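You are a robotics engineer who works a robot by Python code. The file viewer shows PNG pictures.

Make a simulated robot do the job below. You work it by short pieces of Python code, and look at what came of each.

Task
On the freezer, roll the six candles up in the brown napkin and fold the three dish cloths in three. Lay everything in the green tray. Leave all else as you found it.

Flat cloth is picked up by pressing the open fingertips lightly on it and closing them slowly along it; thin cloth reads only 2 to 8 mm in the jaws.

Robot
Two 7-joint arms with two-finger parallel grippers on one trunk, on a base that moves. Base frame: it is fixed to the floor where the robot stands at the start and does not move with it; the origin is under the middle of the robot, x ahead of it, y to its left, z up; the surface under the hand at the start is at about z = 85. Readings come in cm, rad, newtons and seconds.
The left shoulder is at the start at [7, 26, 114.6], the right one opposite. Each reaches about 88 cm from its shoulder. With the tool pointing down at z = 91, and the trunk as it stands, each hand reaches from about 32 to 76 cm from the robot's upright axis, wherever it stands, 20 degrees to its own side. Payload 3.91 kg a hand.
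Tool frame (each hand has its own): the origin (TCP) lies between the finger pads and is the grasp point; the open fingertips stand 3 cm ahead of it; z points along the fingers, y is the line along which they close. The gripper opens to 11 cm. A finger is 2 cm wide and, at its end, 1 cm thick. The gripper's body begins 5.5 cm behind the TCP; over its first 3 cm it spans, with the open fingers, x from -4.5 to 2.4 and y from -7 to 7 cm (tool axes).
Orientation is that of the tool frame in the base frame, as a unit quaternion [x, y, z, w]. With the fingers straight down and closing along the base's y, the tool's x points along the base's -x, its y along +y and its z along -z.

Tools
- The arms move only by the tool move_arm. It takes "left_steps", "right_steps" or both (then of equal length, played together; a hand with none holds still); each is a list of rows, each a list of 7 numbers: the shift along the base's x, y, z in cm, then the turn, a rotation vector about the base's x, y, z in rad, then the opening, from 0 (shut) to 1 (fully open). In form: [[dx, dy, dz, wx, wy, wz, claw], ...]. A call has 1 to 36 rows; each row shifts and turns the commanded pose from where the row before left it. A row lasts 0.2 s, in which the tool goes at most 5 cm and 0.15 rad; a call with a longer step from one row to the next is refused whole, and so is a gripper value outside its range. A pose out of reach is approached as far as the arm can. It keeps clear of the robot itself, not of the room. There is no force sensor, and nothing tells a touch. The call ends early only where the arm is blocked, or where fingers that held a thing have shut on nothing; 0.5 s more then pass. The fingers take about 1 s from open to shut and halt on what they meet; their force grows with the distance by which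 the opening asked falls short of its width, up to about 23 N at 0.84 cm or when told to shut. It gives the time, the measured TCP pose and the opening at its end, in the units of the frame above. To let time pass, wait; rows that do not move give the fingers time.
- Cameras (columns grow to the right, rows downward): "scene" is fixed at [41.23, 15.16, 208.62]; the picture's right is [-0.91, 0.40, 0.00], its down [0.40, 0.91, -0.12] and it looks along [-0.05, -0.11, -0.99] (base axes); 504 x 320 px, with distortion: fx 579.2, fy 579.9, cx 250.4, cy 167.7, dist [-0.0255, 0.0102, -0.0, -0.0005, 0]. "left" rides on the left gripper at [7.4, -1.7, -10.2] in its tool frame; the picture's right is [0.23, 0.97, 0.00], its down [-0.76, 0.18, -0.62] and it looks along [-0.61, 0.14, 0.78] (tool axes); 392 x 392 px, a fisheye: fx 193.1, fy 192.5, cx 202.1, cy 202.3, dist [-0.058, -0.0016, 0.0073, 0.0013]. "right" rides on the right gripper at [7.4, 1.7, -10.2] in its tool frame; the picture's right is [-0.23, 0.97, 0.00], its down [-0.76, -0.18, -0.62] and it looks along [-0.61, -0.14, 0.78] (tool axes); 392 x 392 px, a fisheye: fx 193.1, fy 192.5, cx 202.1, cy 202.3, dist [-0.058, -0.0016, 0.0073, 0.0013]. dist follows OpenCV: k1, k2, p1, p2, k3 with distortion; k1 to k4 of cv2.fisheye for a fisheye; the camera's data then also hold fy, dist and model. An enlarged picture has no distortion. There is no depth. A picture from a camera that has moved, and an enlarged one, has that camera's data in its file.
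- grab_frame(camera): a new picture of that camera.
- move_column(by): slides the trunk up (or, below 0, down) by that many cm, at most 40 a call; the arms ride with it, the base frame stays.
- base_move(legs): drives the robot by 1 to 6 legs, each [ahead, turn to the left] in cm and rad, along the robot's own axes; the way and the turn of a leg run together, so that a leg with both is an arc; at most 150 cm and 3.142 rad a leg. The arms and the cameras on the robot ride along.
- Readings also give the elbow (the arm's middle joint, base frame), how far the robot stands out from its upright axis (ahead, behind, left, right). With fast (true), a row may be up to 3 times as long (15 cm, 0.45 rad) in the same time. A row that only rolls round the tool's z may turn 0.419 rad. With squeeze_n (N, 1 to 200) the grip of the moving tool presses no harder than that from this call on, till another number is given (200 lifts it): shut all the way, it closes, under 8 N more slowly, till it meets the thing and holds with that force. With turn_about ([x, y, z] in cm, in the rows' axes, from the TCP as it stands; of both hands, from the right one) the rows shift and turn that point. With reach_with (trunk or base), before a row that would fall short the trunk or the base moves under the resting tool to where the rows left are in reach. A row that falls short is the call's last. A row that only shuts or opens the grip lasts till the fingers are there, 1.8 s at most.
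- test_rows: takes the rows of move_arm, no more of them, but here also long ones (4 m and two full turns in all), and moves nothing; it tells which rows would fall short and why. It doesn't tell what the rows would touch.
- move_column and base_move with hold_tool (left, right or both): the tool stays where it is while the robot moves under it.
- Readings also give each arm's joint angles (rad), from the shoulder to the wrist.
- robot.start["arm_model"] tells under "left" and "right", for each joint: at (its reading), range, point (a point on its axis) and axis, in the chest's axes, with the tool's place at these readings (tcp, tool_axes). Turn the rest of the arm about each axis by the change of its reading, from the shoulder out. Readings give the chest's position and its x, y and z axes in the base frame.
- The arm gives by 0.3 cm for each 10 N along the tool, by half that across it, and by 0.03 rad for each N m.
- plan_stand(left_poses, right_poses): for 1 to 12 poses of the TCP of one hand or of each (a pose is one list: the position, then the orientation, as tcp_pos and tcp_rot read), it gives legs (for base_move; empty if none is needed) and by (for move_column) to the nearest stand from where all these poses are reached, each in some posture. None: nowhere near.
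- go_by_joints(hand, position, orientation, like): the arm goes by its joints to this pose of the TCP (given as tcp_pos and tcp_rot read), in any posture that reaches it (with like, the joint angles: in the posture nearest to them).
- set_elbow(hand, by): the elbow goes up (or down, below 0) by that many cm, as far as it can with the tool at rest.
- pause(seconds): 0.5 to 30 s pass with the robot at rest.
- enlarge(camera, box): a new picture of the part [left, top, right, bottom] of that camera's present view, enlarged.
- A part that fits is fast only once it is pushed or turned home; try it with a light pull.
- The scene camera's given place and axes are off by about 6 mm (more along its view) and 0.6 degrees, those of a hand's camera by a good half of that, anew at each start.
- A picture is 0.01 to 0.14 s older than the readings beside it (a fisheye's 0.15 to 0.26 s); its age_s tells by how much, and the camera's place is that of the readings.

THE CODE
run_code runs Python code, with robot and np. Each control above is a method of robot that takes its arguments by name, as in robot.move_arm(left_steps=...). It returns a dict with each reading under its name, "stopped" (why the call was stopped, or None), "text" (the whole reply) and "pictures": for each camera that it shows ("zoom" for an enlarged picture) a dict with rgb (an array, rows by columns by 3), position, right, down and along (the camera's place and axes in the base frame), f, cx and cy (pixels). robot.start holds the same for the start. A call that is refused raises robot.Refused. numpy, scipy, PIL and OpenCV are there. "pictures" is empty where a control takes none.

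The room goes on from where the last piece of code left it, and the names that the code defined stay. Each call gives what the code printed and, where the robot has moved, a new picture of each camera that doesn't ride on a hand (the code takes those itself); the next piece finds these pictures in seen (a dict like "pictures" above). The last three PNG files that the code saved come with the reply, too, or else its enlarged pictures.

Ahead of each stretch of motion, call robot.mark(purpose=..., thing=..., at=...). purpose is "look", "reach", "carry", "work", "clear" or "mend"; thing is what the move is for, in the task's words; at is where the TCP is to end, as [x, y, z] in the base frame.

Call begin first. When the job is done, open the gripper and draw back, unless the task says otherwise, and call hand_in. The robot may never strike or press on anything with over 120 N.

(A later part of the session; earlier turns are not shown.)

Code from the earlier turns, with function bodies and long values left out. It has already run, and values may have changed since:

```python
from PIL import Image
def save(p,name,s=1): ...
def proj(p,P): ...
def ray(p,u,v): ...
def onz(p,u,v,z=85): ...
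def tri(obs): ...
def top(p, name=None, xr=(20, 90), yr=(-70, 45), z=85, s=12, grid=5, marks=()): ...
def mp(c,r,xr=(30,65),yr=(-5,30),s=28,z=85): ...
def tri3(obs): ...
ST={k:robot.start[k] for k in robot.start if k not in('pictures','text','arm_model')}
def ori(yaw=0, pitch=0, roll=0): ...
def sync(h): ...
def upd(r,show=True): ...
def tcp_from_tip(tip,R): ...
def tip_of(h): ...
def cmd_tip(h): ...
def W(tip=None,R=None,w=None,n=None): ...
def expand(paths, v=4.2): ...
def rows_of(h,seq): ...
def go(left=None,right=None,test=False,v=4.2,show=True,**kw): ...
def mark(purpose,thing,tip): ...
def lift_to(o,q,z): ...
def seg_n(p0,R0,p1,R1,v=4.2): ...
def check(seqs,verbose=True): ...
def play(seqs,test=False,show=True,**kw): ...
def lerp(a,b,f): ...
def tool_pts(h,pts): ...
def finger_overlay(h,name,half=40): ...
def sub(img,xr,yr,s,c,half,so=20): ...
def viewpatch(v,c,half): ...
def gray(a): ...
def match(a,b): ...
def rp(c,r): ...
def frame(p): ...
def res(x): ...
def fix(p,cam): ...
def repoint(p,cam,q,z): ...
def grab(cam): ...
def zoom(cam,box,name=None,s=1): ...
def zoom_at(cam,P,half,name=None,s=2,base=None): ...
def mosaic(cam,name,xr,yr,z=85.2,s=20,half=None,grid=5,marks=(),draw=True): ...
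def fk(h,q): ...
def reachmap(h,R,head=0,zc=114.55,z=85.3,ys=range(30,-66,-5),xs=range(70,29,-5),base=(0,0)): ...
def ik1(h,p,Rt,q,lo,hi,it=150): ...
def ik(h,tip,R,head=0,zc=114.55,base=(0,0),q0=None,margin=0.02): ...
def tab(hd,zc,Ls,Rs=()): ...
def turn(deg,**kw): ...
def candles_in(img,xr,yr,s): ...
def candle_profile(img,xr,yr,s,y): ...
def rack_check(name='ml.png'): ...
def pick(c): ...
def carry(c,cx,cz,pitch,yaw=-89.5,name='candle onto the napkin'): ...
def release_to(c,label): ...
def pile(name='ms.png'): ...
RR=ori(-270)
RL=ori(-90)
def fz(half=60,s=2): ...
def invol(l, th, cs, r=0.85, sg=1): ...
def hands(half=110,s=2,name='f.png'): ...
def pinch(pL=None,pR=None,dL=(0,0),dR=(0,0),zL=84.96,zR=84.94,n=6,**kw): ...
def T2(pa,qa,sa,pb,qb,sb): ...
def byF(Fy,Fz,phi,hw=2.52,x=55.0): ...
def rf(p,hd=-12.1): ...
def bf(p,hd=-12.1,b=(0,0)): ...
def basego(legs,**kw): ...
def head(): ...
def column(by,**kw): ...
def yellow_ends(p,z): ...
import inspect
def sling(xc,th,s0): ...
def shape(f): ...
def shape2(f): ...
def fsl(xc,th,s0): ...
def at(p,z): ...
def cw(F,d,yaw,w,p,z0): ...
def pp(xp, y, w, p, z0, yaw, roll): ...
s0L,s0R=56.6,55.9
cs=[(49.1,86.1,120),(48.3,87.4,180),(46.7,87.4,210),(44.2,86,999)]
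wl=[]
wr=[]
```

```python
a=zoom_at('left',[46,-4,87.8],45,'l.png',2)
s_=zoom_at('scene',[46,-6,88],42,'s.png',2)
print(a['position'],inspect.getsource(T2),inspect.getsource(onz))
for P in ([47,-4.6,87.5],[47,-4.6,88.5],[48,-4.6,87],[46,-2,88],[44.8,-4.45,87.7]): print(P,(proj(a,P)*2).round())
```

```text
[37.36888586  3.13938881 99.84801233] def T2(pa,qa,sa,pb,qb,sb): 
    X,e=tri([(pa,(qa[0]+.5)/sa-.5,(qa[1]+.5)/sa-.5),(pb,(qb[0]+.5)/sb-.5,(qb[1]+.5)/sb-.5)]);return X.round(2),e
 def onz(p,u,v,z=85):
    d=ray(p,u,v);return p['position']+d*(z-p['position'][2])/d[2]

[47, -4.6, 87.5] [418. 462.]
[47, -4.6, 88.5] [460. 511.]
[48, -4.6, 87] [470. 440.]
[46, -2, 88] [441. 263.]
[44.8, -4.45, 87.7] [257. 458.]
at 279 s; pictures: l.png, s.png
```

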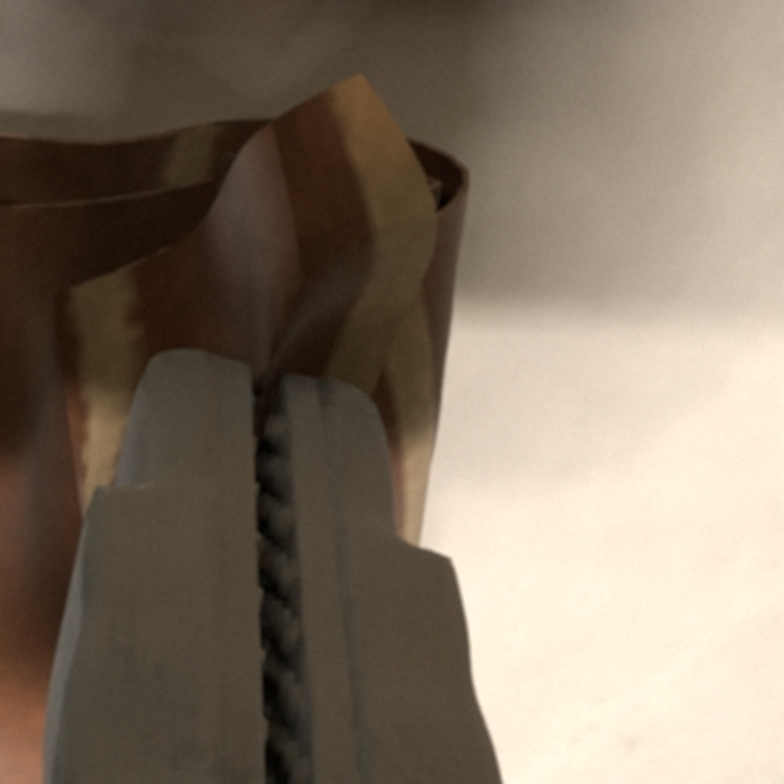

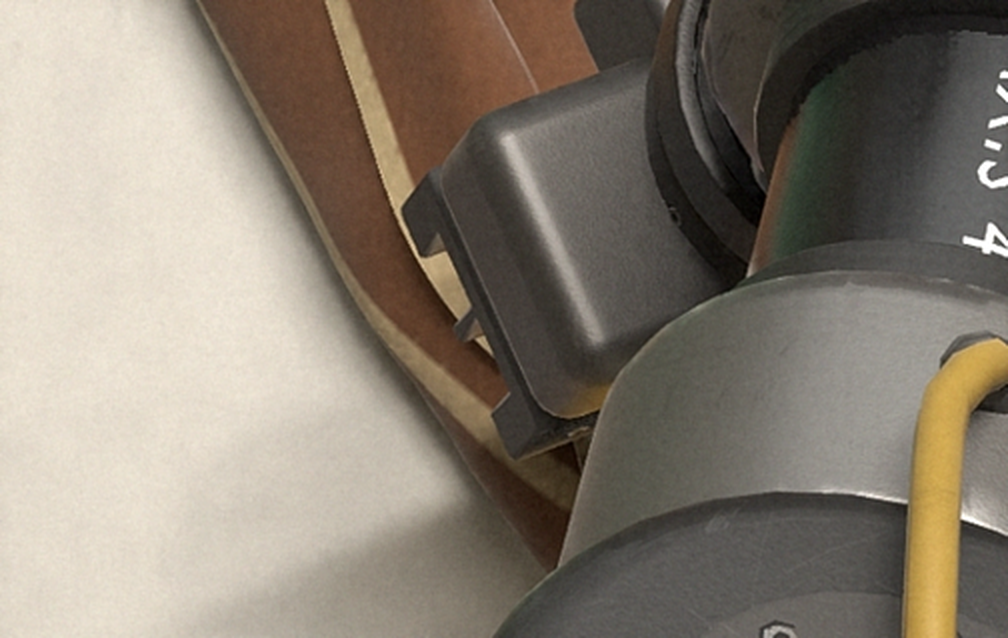

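```python
def rear(xp,y,z,w,p,yaw,n):  # rear (+x) finger's pad foot at (xp,z)
    s,c_=np.sin(np.radians(p)),np.cos(np.radians(p))
    return W([xp-w/2*c_,y,z+w/2*s],ori(yaw,p),w,n)
mark('work','smooth the napkin hem',[39.3,-4.4,86])
L=[rear(47.2,-4.4,88.8,2.6,-18,-90,2),rear(47.4,-4.4,87.3,2.6,6,-90,3),rear(45.2,-4.3,87.3,2.0,10,-90,3),rear(43.2,-4.2,87.0,1.8,10,-90,2),rear(41.3,-4.2,86.1,1.8,5,-90,2),rear(39.9,-4.2,85.7,1.8,0,-90,2),rear(39.4,-4.2,88.8,2.5,0,-90,1)]
R_=[W(n=2),W([44.2,-26.4,87.8],ori(-270,-8),0,3),rear(44.6,-26.5,87.5,1.6,6,-270,3),rear(43.1,-26.6,87.0,1.8,8,-270,2),rear(41.3,-26.7,86.1,1.8,5,-270,2),rear(39.9,-26.7,85.7,1.8,0,-270,2),rear(39.4,-26.7,88.8,2.5,0,-270,1)]
go(L,R_)
hands(110);mosaic('scene','m.png',(34,58),(-33,1),z=86.5,s=28,grid=1,half=55);
```

```text
t 283.2 stop: None
  left [37.94, -4.17, 91.73] cmd [38.15 -4.2  91.8 ] dang 0.004 w 2.48 elb [47.2, 15.4, 128.0] q [ 1.96  0.05 -1.89  2.16 -1.12  0.16  2.29]
  right [37.9, -26.69, 91.8] cmd [ 38.15 -26.7   91.8 ] dang 0.006 w 2.56 elb [31.1, -47.6, 126.8] q [ 1.96  0.44 -1.98  2.21 -1.18  0.14  1.5 ]
at 283 s; pictures: scene, f.png, m.png
```

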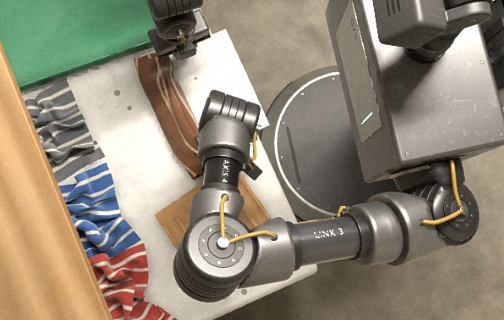

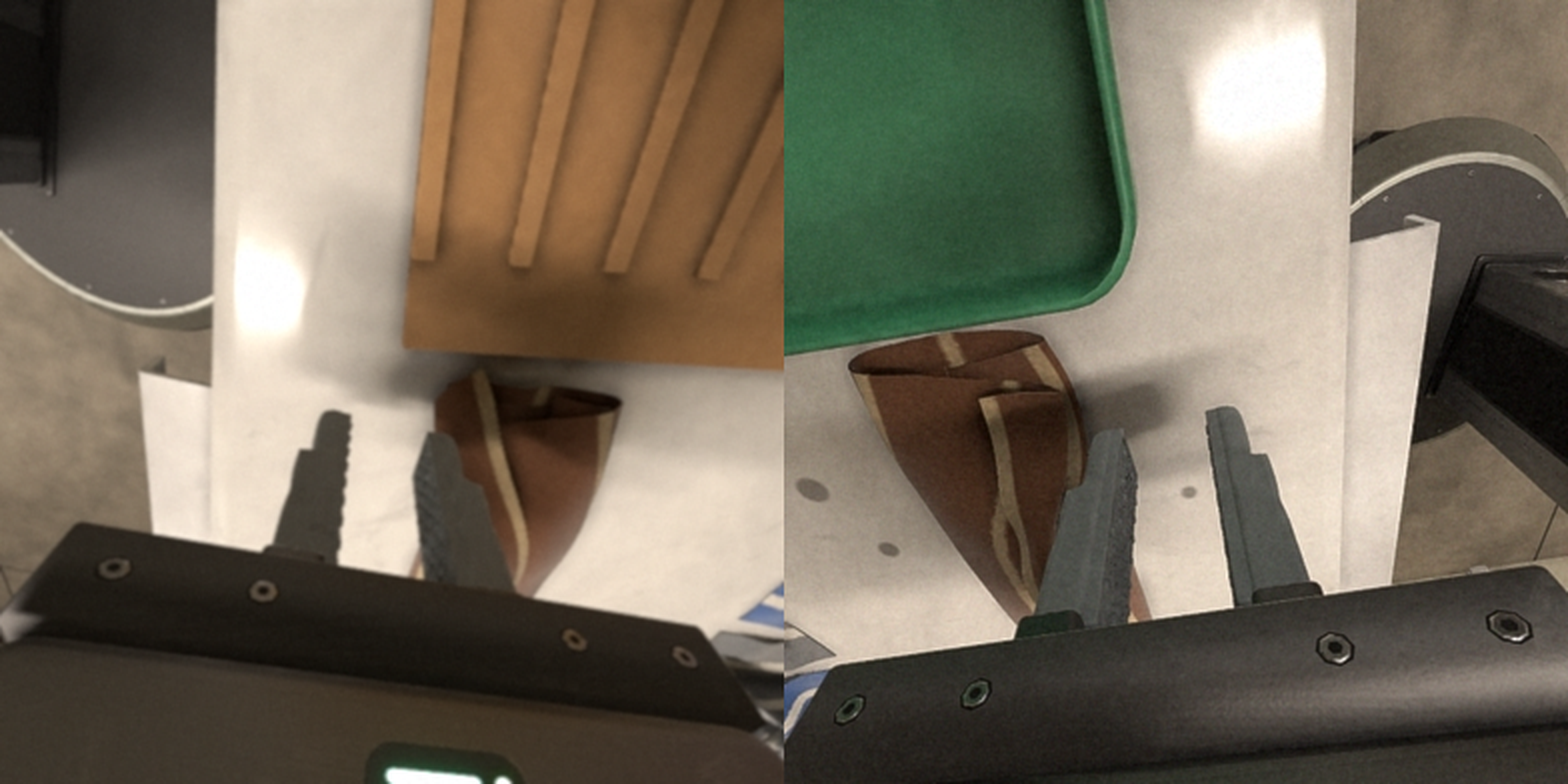

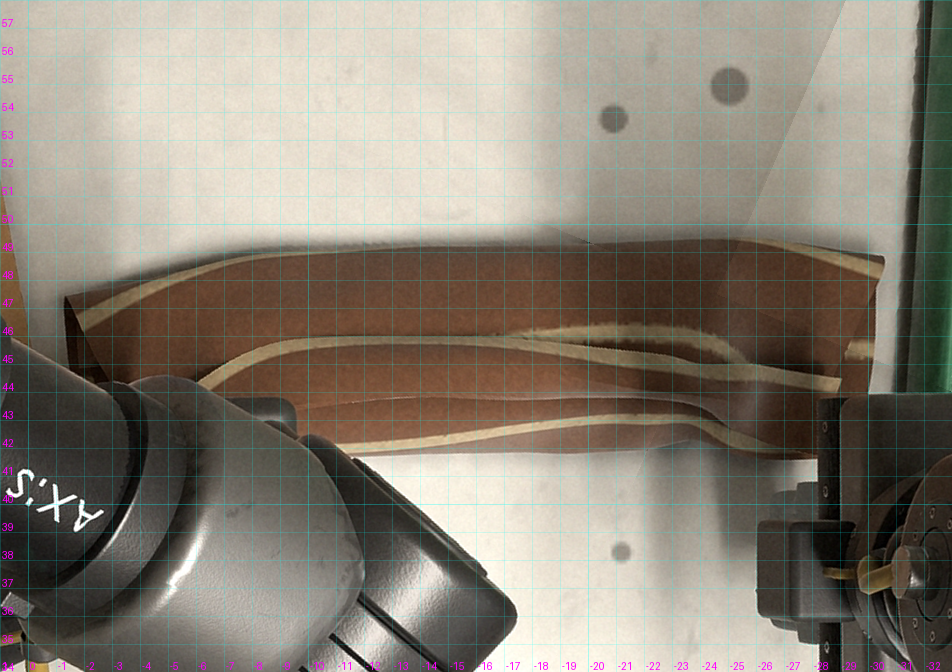

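```python
mosaic('left','a.png',(38,54),(-14,1),z=88.0,s=32,grid=1,half=70);mosaic('right','b.png',(38,54),(-32,-15),z=88.0,s=32,grid=1,half=70)
Image.fromarray(np.hstack([np.array(Image.open('a.png')),np.array(Image.open('b.png'))])).save('ab.png')
mosaic('scene','m.png',(38,54),(-32,1),z=88.0,s=32,grid=1,half=42);
for c_ in('left','right'): print(grab(c_)['position'])
```

```text
[ 35.71283525   3.41014341 102.66699153]
[ 36.47421376 -34.26594903 101.70050828]
at 283 s; pictures: b.png, ab.png, m.png
```

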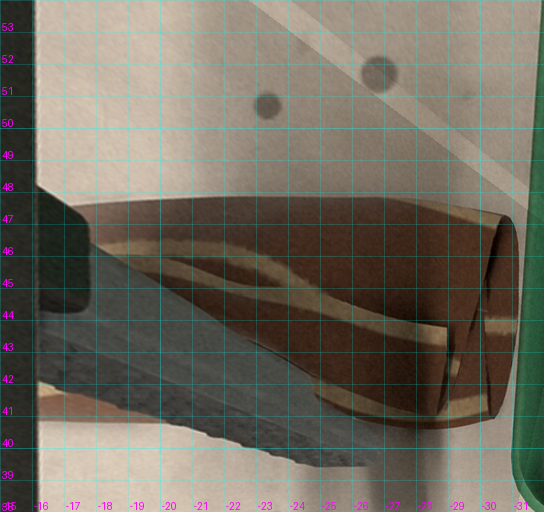

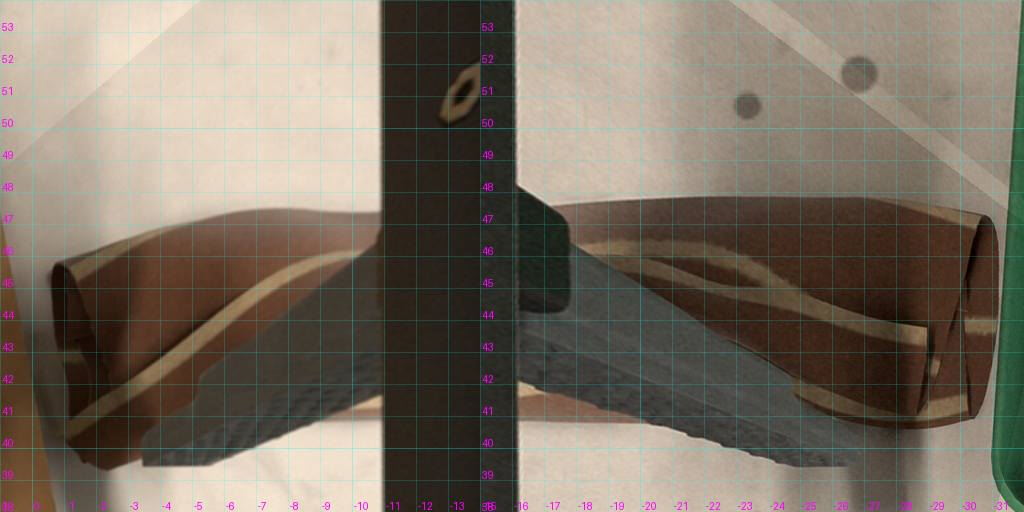

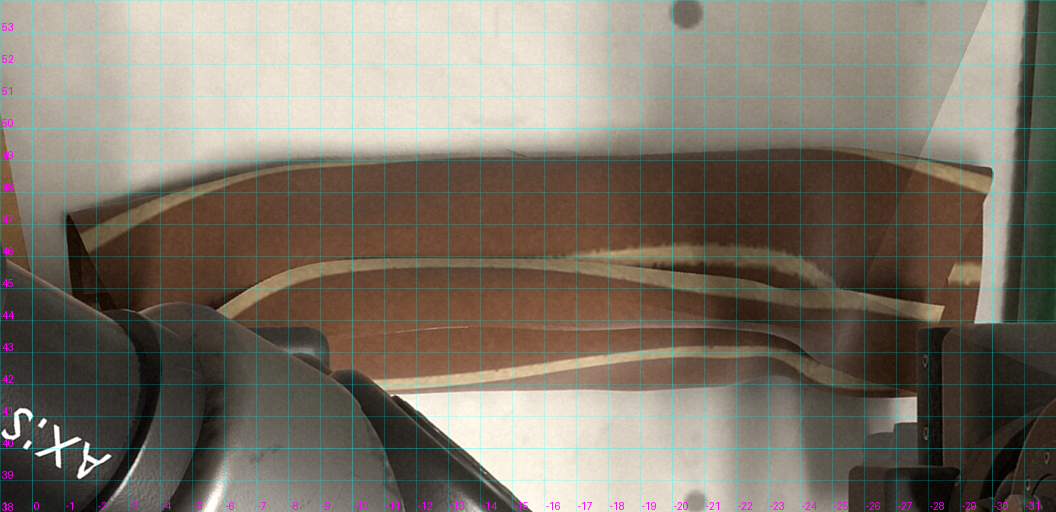

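```python
def rear2(xp,y,z,w,yaw,roll,n): return W([xp-w/2,y,z],ori(yaw,0,roll),w,n)
yl,yr_=-8.9,-20.9
mark('work','smooth the napkin hem',[43,-9,89.3])
L=[rear2(44,-7,90.3,3.2,-90,-2,2),rear2(47.2,yl,89.4,3.2,-90,-3,2),rear2(47.0,yl,88.5,3.2,-90,-3,1),rear2(46.6,yl,88.48,3.2,-90,-3,2),rear2(45.7,yl,88.48,3.2,-90,-3,2),rear2(45.0,yl,88.8,3.2,-90,-3,2)]
R_=[rear2(44,-23,90.3,3.2,-270,2,2),rear2(46.9,yr_,89.4,3.2,-270,3,2),rear2(46.6,yr_,88.5,3.2,-270,3,1),rear2(45.2,yr_,88.48,3.2,-270,3,2),rear2(44.7,yr_,88.8,3.2,-270,3,2),rear2(44.3,yr_,89.05,3.2,-270,3,2)]
go(L,R_)
print(tip_of('left'),tip_of('right'));hands(80);
```

```text
t 285.7 stop: None
  left [43.24, -8.73, 91.72] cmd [43.4  -8.74 91.8 ] dang 0.001 w 3.2 elb [47.2, 14.4, 127.3] q [ 1.94  0.03 -1.93  1.9  -1.08  0.21  2.09]
  right [42.47, -21.09, 92.05] cmd [ 42.7  -21.06  92.05] dang 0.004 w 3.24 elb [33.9, -43.1, 126.4] q [ 1.93  0.31 -1.94  2.01 -1.15  0.2   1.47]
[43.24424038 -8.88689391 88.72410843] [ 42.46989788 -20.94570994  89.05347195]
at 286 s; pictures: scene, f.png
```

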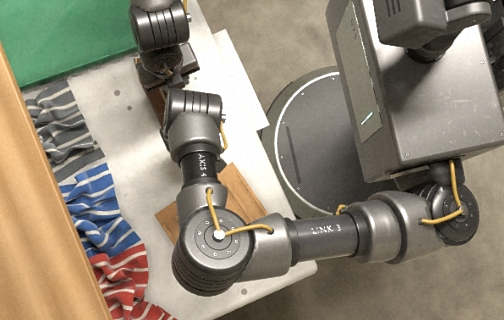

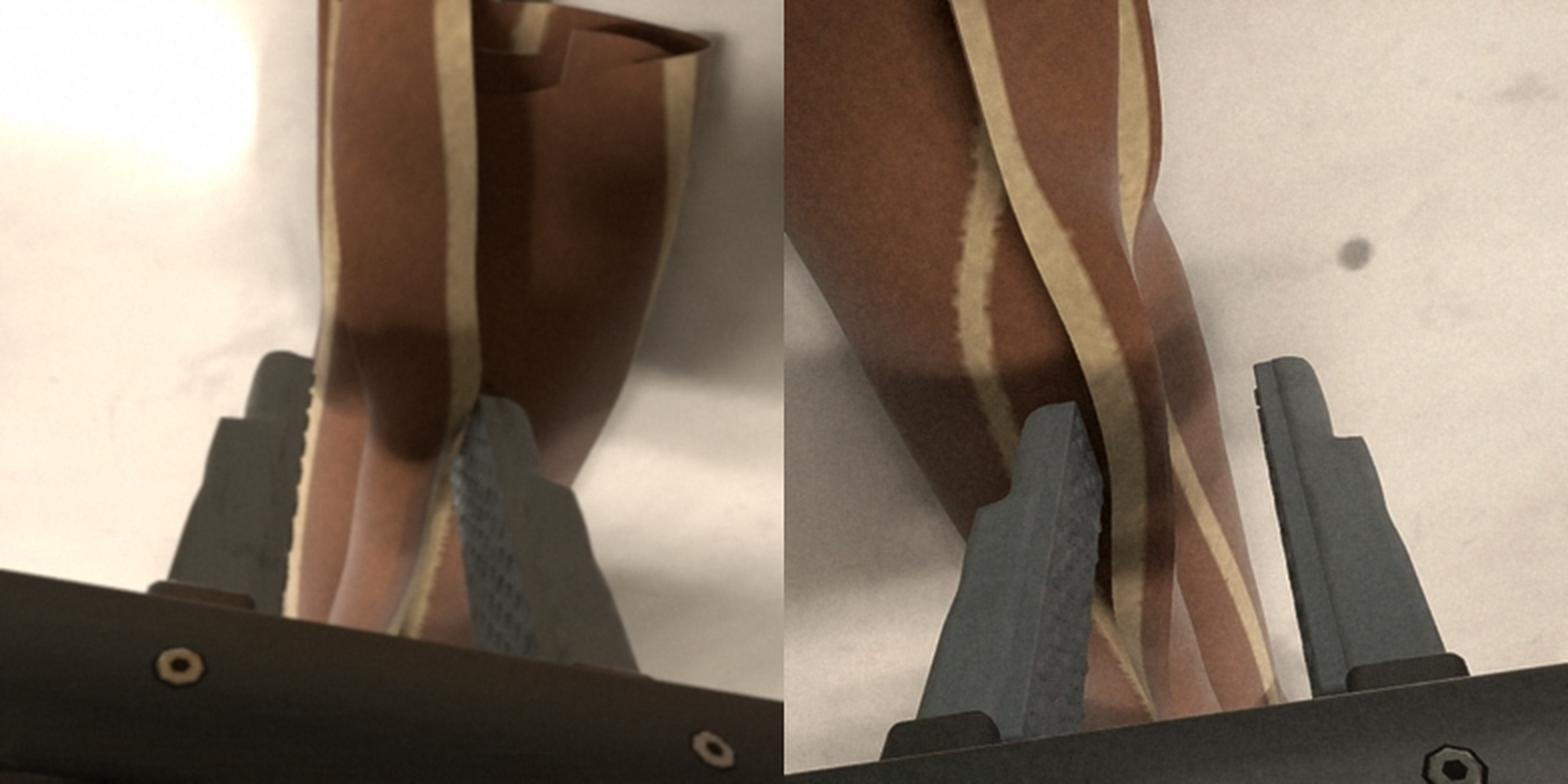

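```python
L=[rear2(44.4,yl,89.5,3.2,-90,-3,2),rear2(43.3,yl,89.5,3.0,-90,-3,2),rear2(42.2,yl+.3,88.7,2.8,-90,-3,2),rear2(41.2,yl+1.2,87.5,2.6,-90,-2,2),rear2(40.4,yl+2.8,86.6,2.6,-90,-1,2)]
R_=[rear2(43.9,yr_,89.1,3.2,-270,3,2),rear2(43.1,yr_,89.0,3.0,-270,3,2),rear2(42.3,yr_-.5,88.4,2.8,-270,3,2),rear2(41.5,yr_-1.8,87.5,2.6,-270,2,2),rear2(41.0,yr_-3.6,86.9,2.6,-270,1,2)]
go(L,R_)
hands(110);mosaic('scene','m.png',(34,56),(-33,1),z=86.5,s=28,grid=1,half=55);
```

```text
t 288.9 stop: None
  left [38.93, -5.95, 89.58] cmd [39.1  -6.05 89.6 ] dang 0.004 w 2.59 elb [47.6, 14.3, 126.1] q [ 1.91  0.03 -1.92  2.08 -1.1   0.12  2.24]
  right [39.5, -24.57, 89.92] cmd [ 39.7  -24.55  89.9 ] dang 0.004 w 2.63 elb [32.8, -46.0, 125.0] q [ 1.9   0.39 -1.97  2.14 -1.16  0.11  1.49]
at 289 s; pictures: scene, f.png, m.png
```

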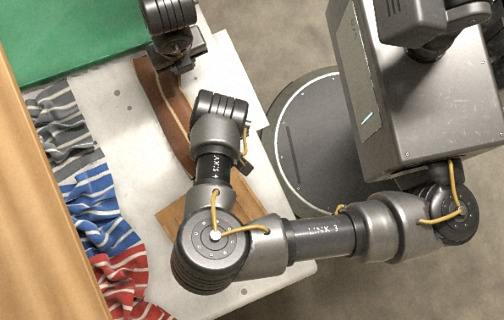

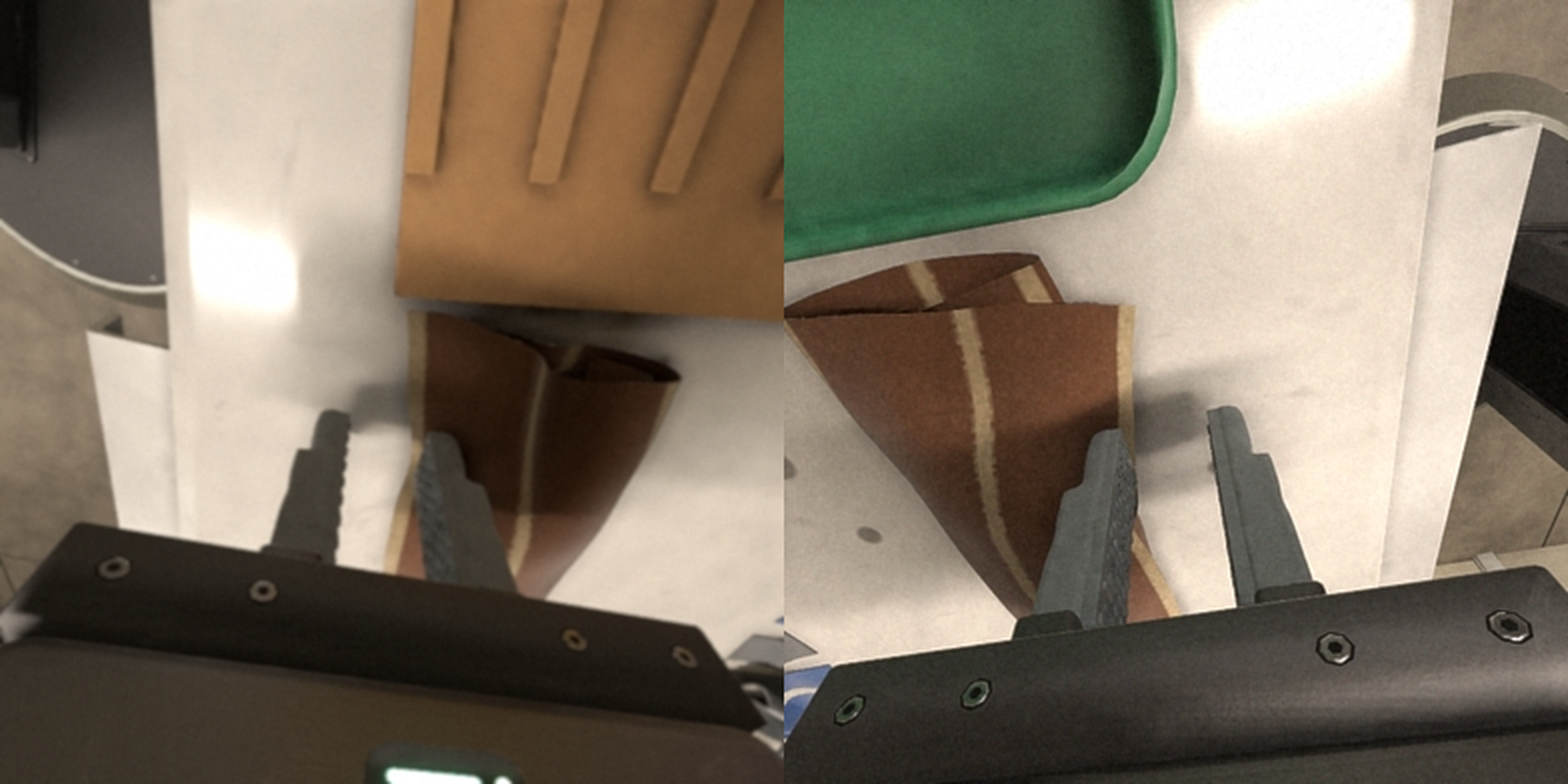

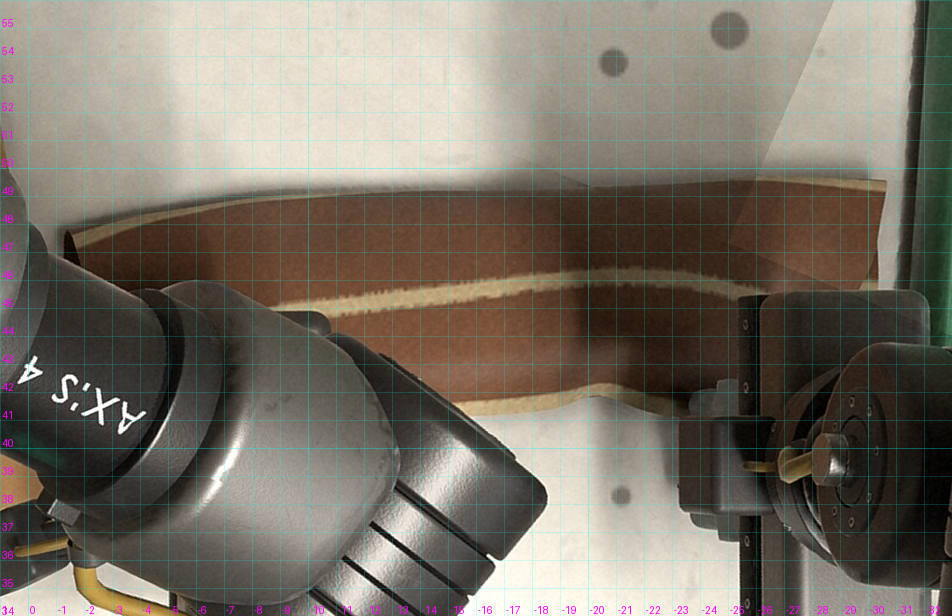

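```python
print(ST['stands out'],ST['robot x, y, heading'],ST['trunk travel left (down, up)'],ST['chest position'])
p=grab('right');save(p['rgb'],'r.png',2.5);q=grab('left');save(q['rgb'],'l.png',2.5)
top(p,'t.png',(-70,60),(-130,30),0,5)
```

```text
[51.0, 28.0, 33.0, 45.0] [0.33, 0.31, -0.216] [-65.6, 28.4] [0.3, -0.15, 114.61]
at 289 s; pictures: r.png, l.png, t.png
```

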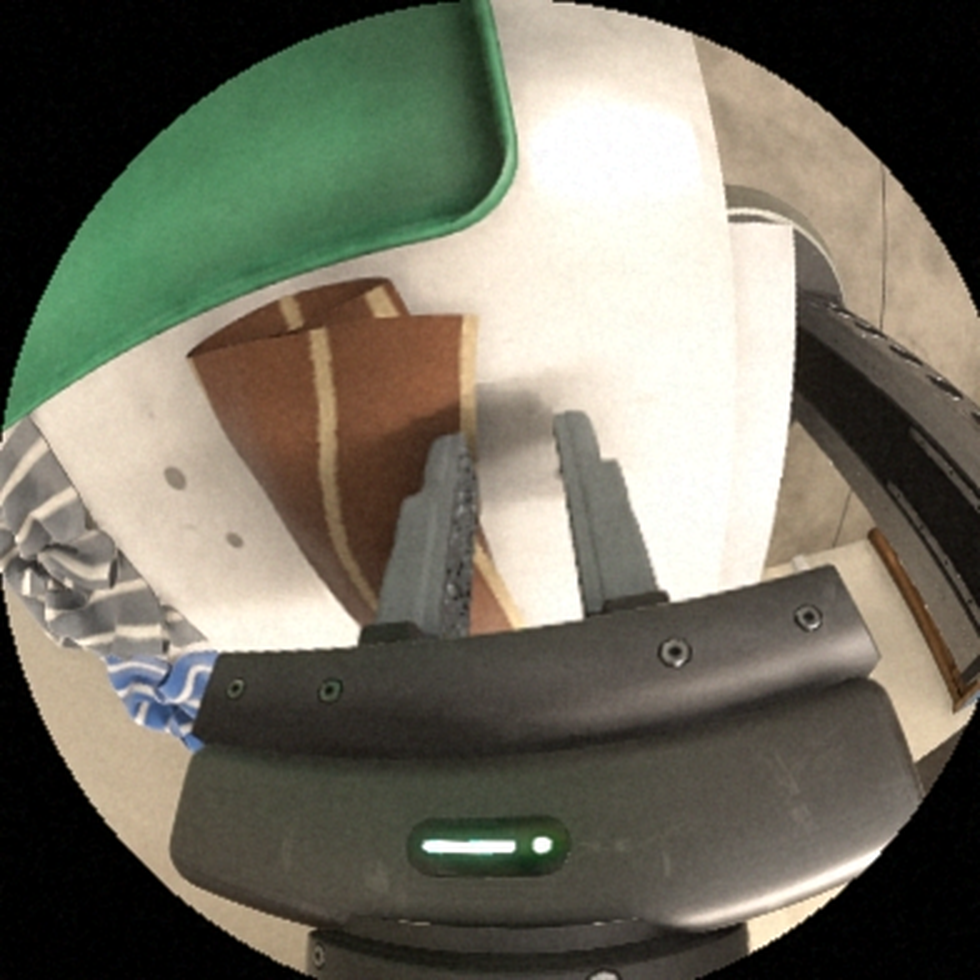

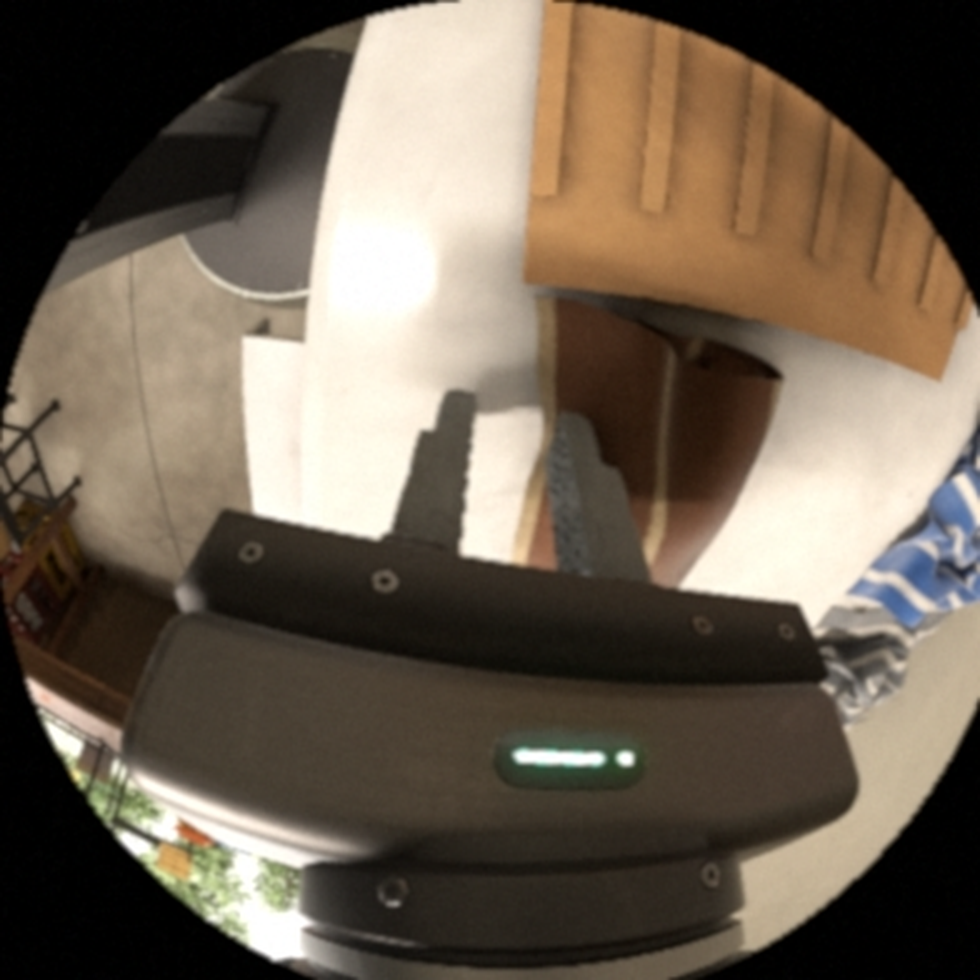

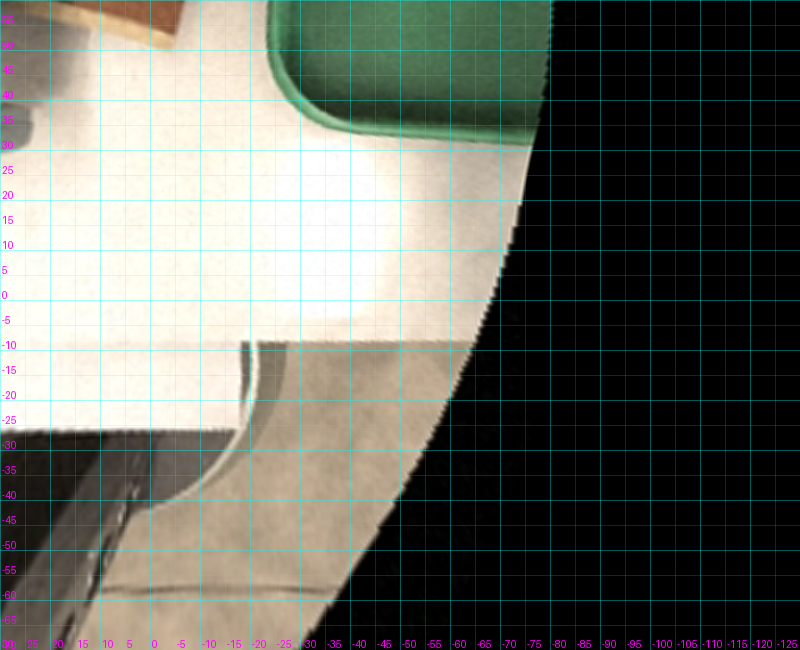

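```python
top(q,'t.png',(-90,40),(-170,30),0,5)
def reach_ok(h,tip,R,hd,base,zc=114.55):
    e,qq=ik(h,np.array(tip,float),R,hd,zc,base);return round(float(e),2)
for base in [(0.3,0),(0.3,-12),(0.3,-22),(0.3,-30)]:
    for hd in (-30,-40,-50,-60):
        out=[]
        for rl in (0,-20,-35):
            out.append((reach_ok('left',[66.5,-55.5,86.3],ori(-183,0,rl),hd,base),reach_ok('right',[45.5,-54.5,86.3],ori(-363,0,rl),hd,base)))
        print(base,hd,out)
```

```text
(0.3, 0) -30 [(18.43, 0.01), (12.18, 0.01), (8.54, 0.0)]
(0.3, 0) -40 [(14.54, 0.0), (8.2, 0.0), (4.38, 0.0)]
(0.3, 0) -50 [(10.95, 3.18), (4.33, 2.33), (0.28, 0.01)]
(0.3, 0) -60 [(7.53, 7.91), (0.68, 5.71), (0.02, 3.6)]
(0.3, -12) -30 [(10.43, 0.0), (4.15, 0.0), (0.41, 0.0)]
(0.3, -12) -40 [(6.93, 0.01), (0.37, 0.01), (0.01, 0.02)]
(0.3, -12) -50 [(3.53, 1.41), (0.01, 2.43), (0.0, 4.83)]
(0.3, -12) -60 [(0.34, 6.77), (0.0, 7.63), (0.0, 9.53)]
(0.3, -22) -30 [(4.59, 0.0), (0.0, 0.01), (0.01, 0.02)]
(0.3, -22) -40 [(1.21, 0.0), (0.0, 0.09), (0.0, 4.46)]
(0.3, -22) -50 [(0.01, 2.0), (0.0, 5.19), (0.0, 9.05)]
(0.3, -22) -60 [(0.0, 7.43), (0.0, 10.35), (0.01, 13.58)]
(0.3, -30) -30 [(0.39, 0.0), (0.0, 0.0), (0.01, 4.06)]
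(0.3, -30) -40 [(0.0, 0.01), (0.0, 3.62), (0.01, 8.64)]
(0.3, -30) -50 [(0.0, 3.94), (0.0, 8.61), (0.01, 13.11)]
(0.3, -30) -60 [(0.0, 9.44), (0.0, 13.63), (0.0, 17.5)]
at 289 s; pictures: t.png
```

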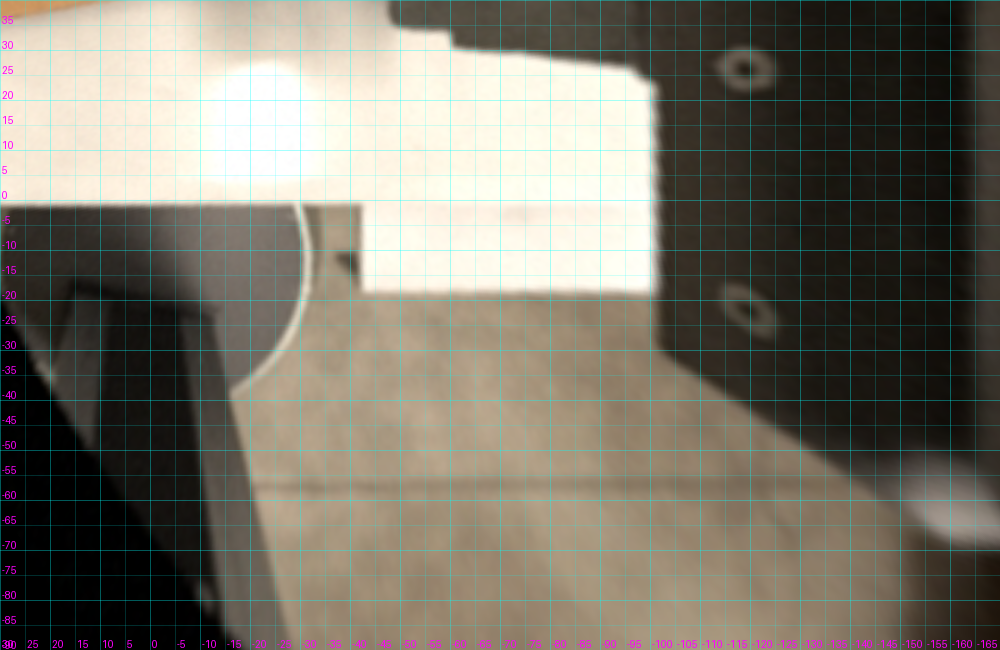

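```python
eL=[44.55,-3.7];eR=[45.65,-27.3]
mark('reach','rolled napkin',[eL[0],eL[1],85.1])
go([W([40.5,-5.2,89.3],RL,5.0,2),W([eL[0],eL[1],88.8],RL,9.2,3),W([eL[0],eL[1],86.6],RL,9.2,1)],[W([41.2,-25.5,89.5],RR,5.0,2),W([eR[0],eR[1],88.8],RR,9.5,3),W([eR[0],eR[1],86.6],RR,9.5,1)])
hands(100);
mosaic('left','a.png',(37,53),(-10,1),z=85.5,s=40,grid=1,half=70);mosaic('right','b.png',(37,53),(-33,-22),z=85.5,s=40,grid=1,half=70)
Image.fromarray(np.hstack([np.array(Image.open('a.png')),np.array(Image.open('b.png'))])).save('ab.png');hands(100);mosaic('scene','m.png',(34,56),(-33,1),z=86.5,s=28,grid=1,half=55);
```

```text
t 290.7 stop: None
  left [44.35, -3.68, 89.57] cmd [44.55 -3.7  89.6 ] dang 0.003 w 9.25 elb [48.3, 17.4, 126.2] q [ 1.91  0.11 -1.99  1.97 -1.1   0.17  2.04]
  right [45.42, -27.23, 89.65] cmd [ 45.65 -27.3   89.6 ] dang 0.004 w 9.54 elb [33.1, -45.7, 124.7] q [ 1.89  0.38 -2.03  1.89 -1.16  0.18  1.26]
at 291 s; pictures: scene, ab.png, f.png, m.png
```

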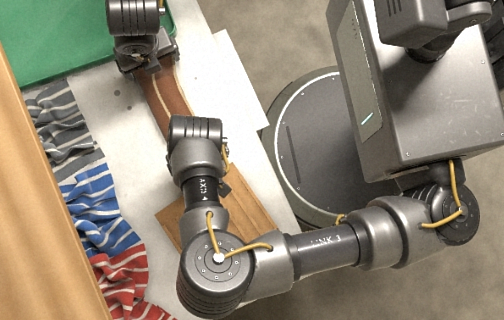

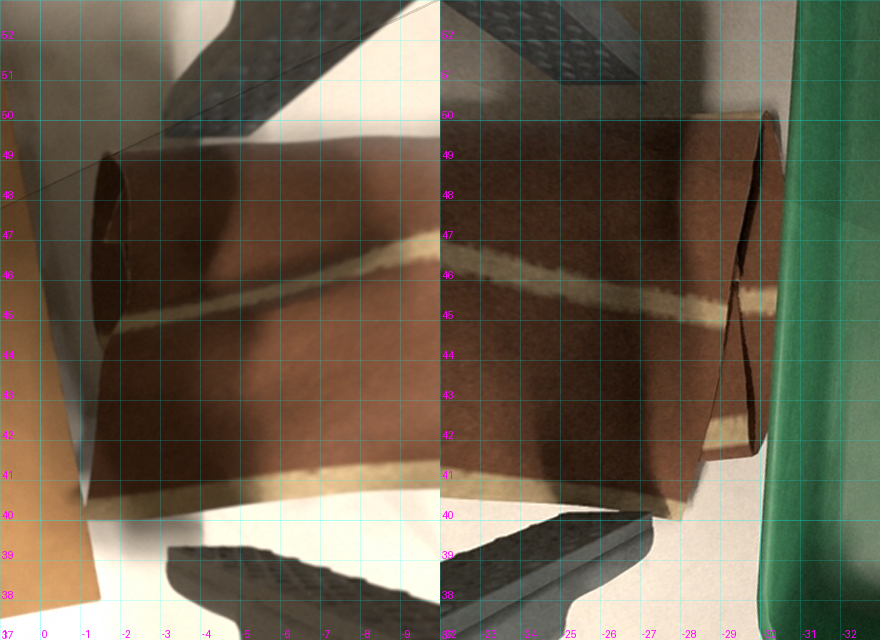

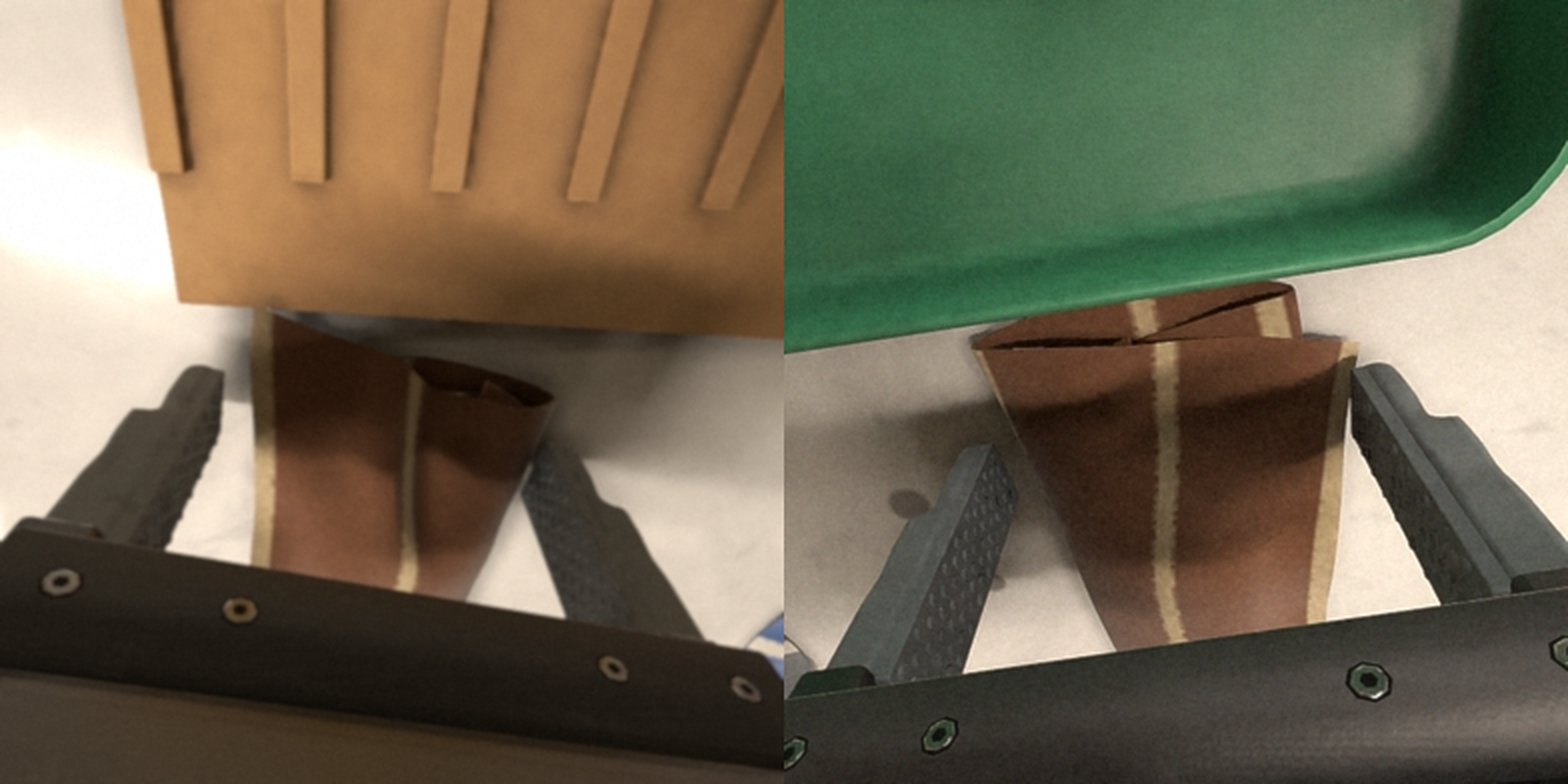

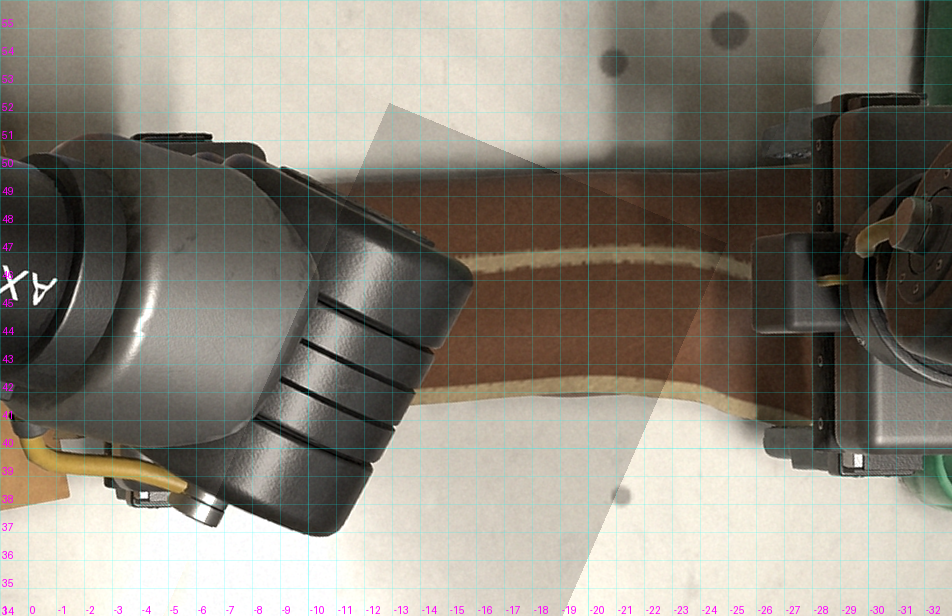

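```python
mark('reach','rolled napkin',[45.6,-5,85.1])
go([W([45.0,-4.0,86.3],RL,9.9,1),W([45.0,-4.0,85.08],None,None,2),W([45.4,-4.3,85.08],None,5.5,5),W([45.7,-5.0,85.1],None,2.0,5),W([45.7,-5.2,85.2],None,0,3),W(None,None,0,2)],
   [W([45.5,-27.0,86.3],RR,10.4,1),W([45.5,-27.0,85.03],None,None,2),W([45.8,-26.8,85.03],None,5.8,5),W([46.1,-26.3,85.05],None,2.0,5),W([46.1,-26.2,85.15],None,0,3),W(None,None,0,2)])
hands(80);mosaic('scene','m.png',(34,56),(-33,1),z=86.5,s=28,grid=1,half=55);
```

```text
t 299.8 stop: None
  left [45.54, -5.22, 88.14] cmd [45.7 -5.2 88.2] dang 0.004 w 0.86 elb [48.4, 16.0, 124.8] q [ 1.87  0.08 -2.    1.88 -1.1   0.17  2.  ]
  right [45.9, -26.21, 88.12] cmd [ 46.1  -26.2   88.15] dang 0.003 w 1.22 elb [34.0, -44.7, 123.5] q [ 1.85  0.35 -2.03  1.86 -1.16  0.16  1.26]
at 300 s; pictures: scene, f.png, m.png
```

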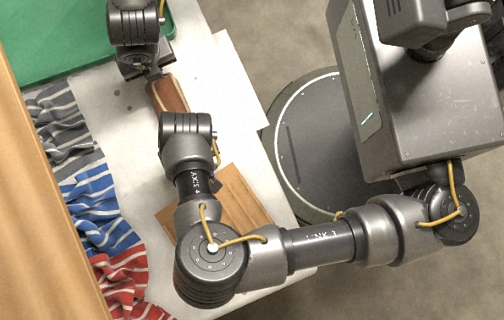

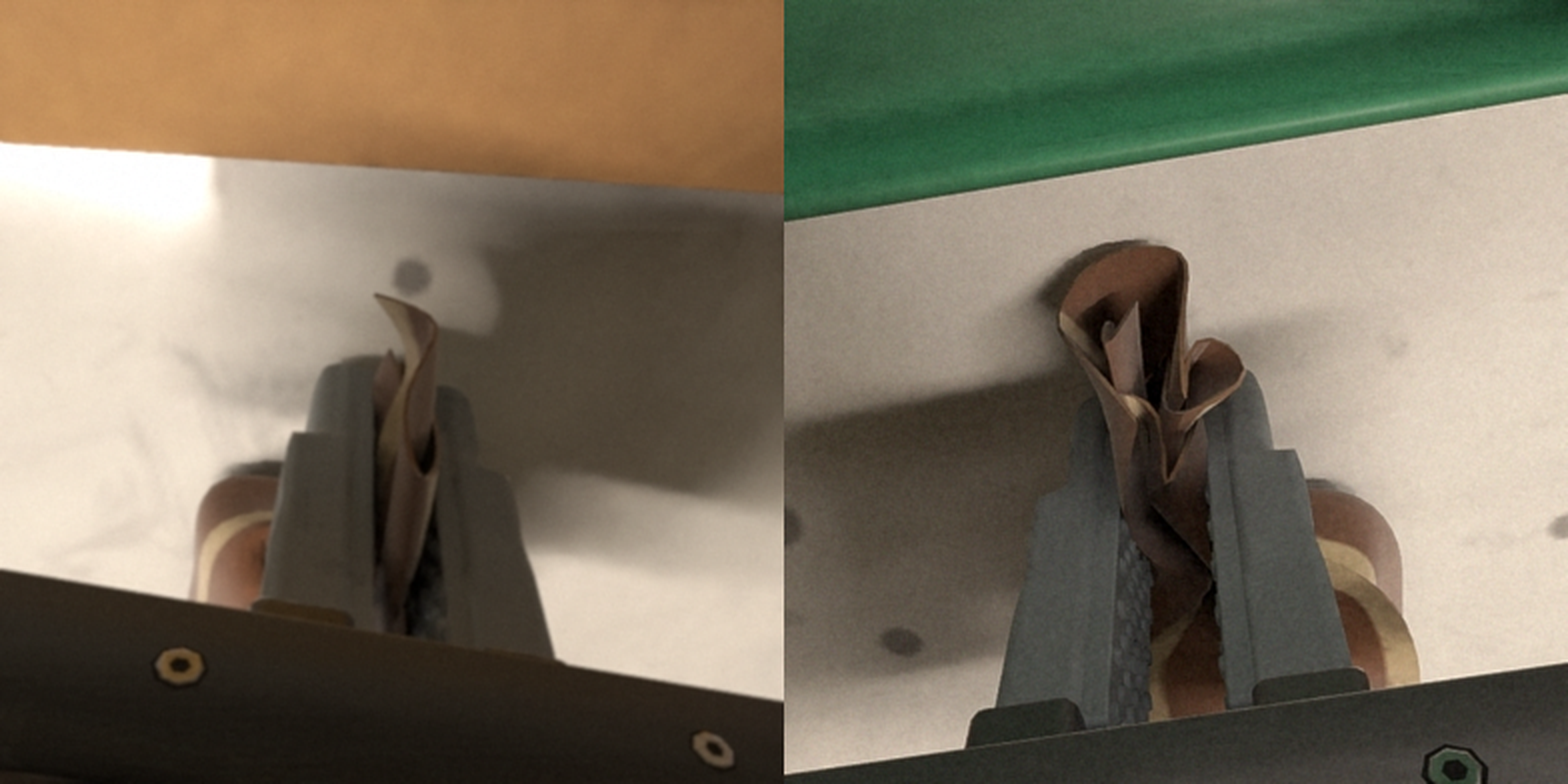

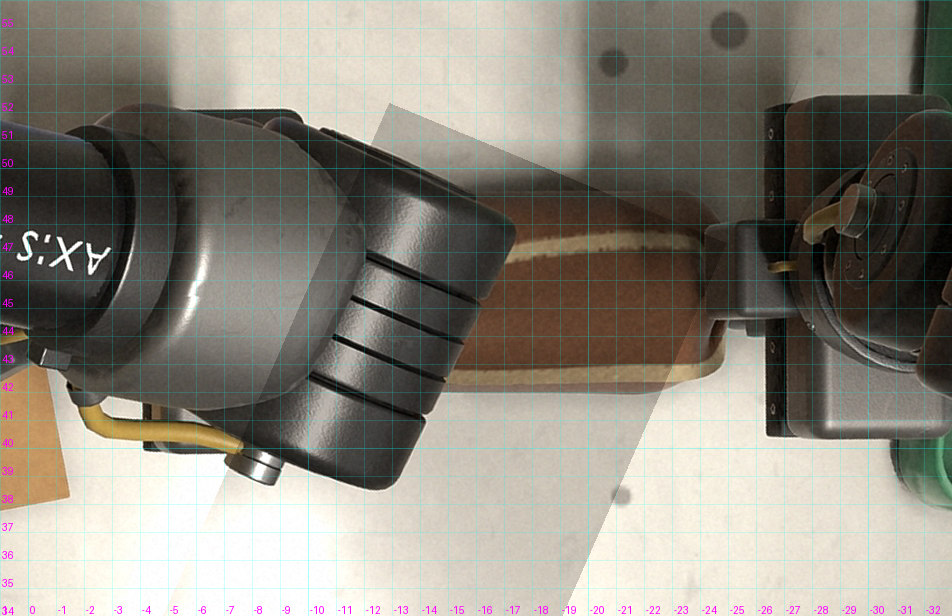

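```python
mark('carry','rolled napkin',[45.7,-5.4,90])
go([W([45.7,-5.35,87.2],None,0,3),W([45.7,-5.45,90.2],None,0,3),W(n=1)],[W([46.0,-26.1,87.2],None,0,3),W([45.9,-26.0,90.2],None,0,3),W(n=1)])
hands(80);mosaic('scene','m.png',(34,56),(-33,1),z=89,s=28,grid=1,half=55);
```

```text
t 301.7 stop: None
  left [45.59, -5.43, 93.08] cmd [45.7  -5.45 93.2 ] dang 0.004 w 0.54 elb [47.3, 16.7, 128.5] q [ 1.98  0.09 -1.95  1.9  -1.12  0.28  2.01]
  right [45.72, -26.04, 93.18] cmd [ 45.9 -26.   93.2] dang 0.004 w 1.15 elb [32.7, -44.7, 127.2] q [ 1.96  0.36 -1.99  1.89 -1.19  0.26  1.28]
at 302 s; pictures: scene, f.png, m.png
```

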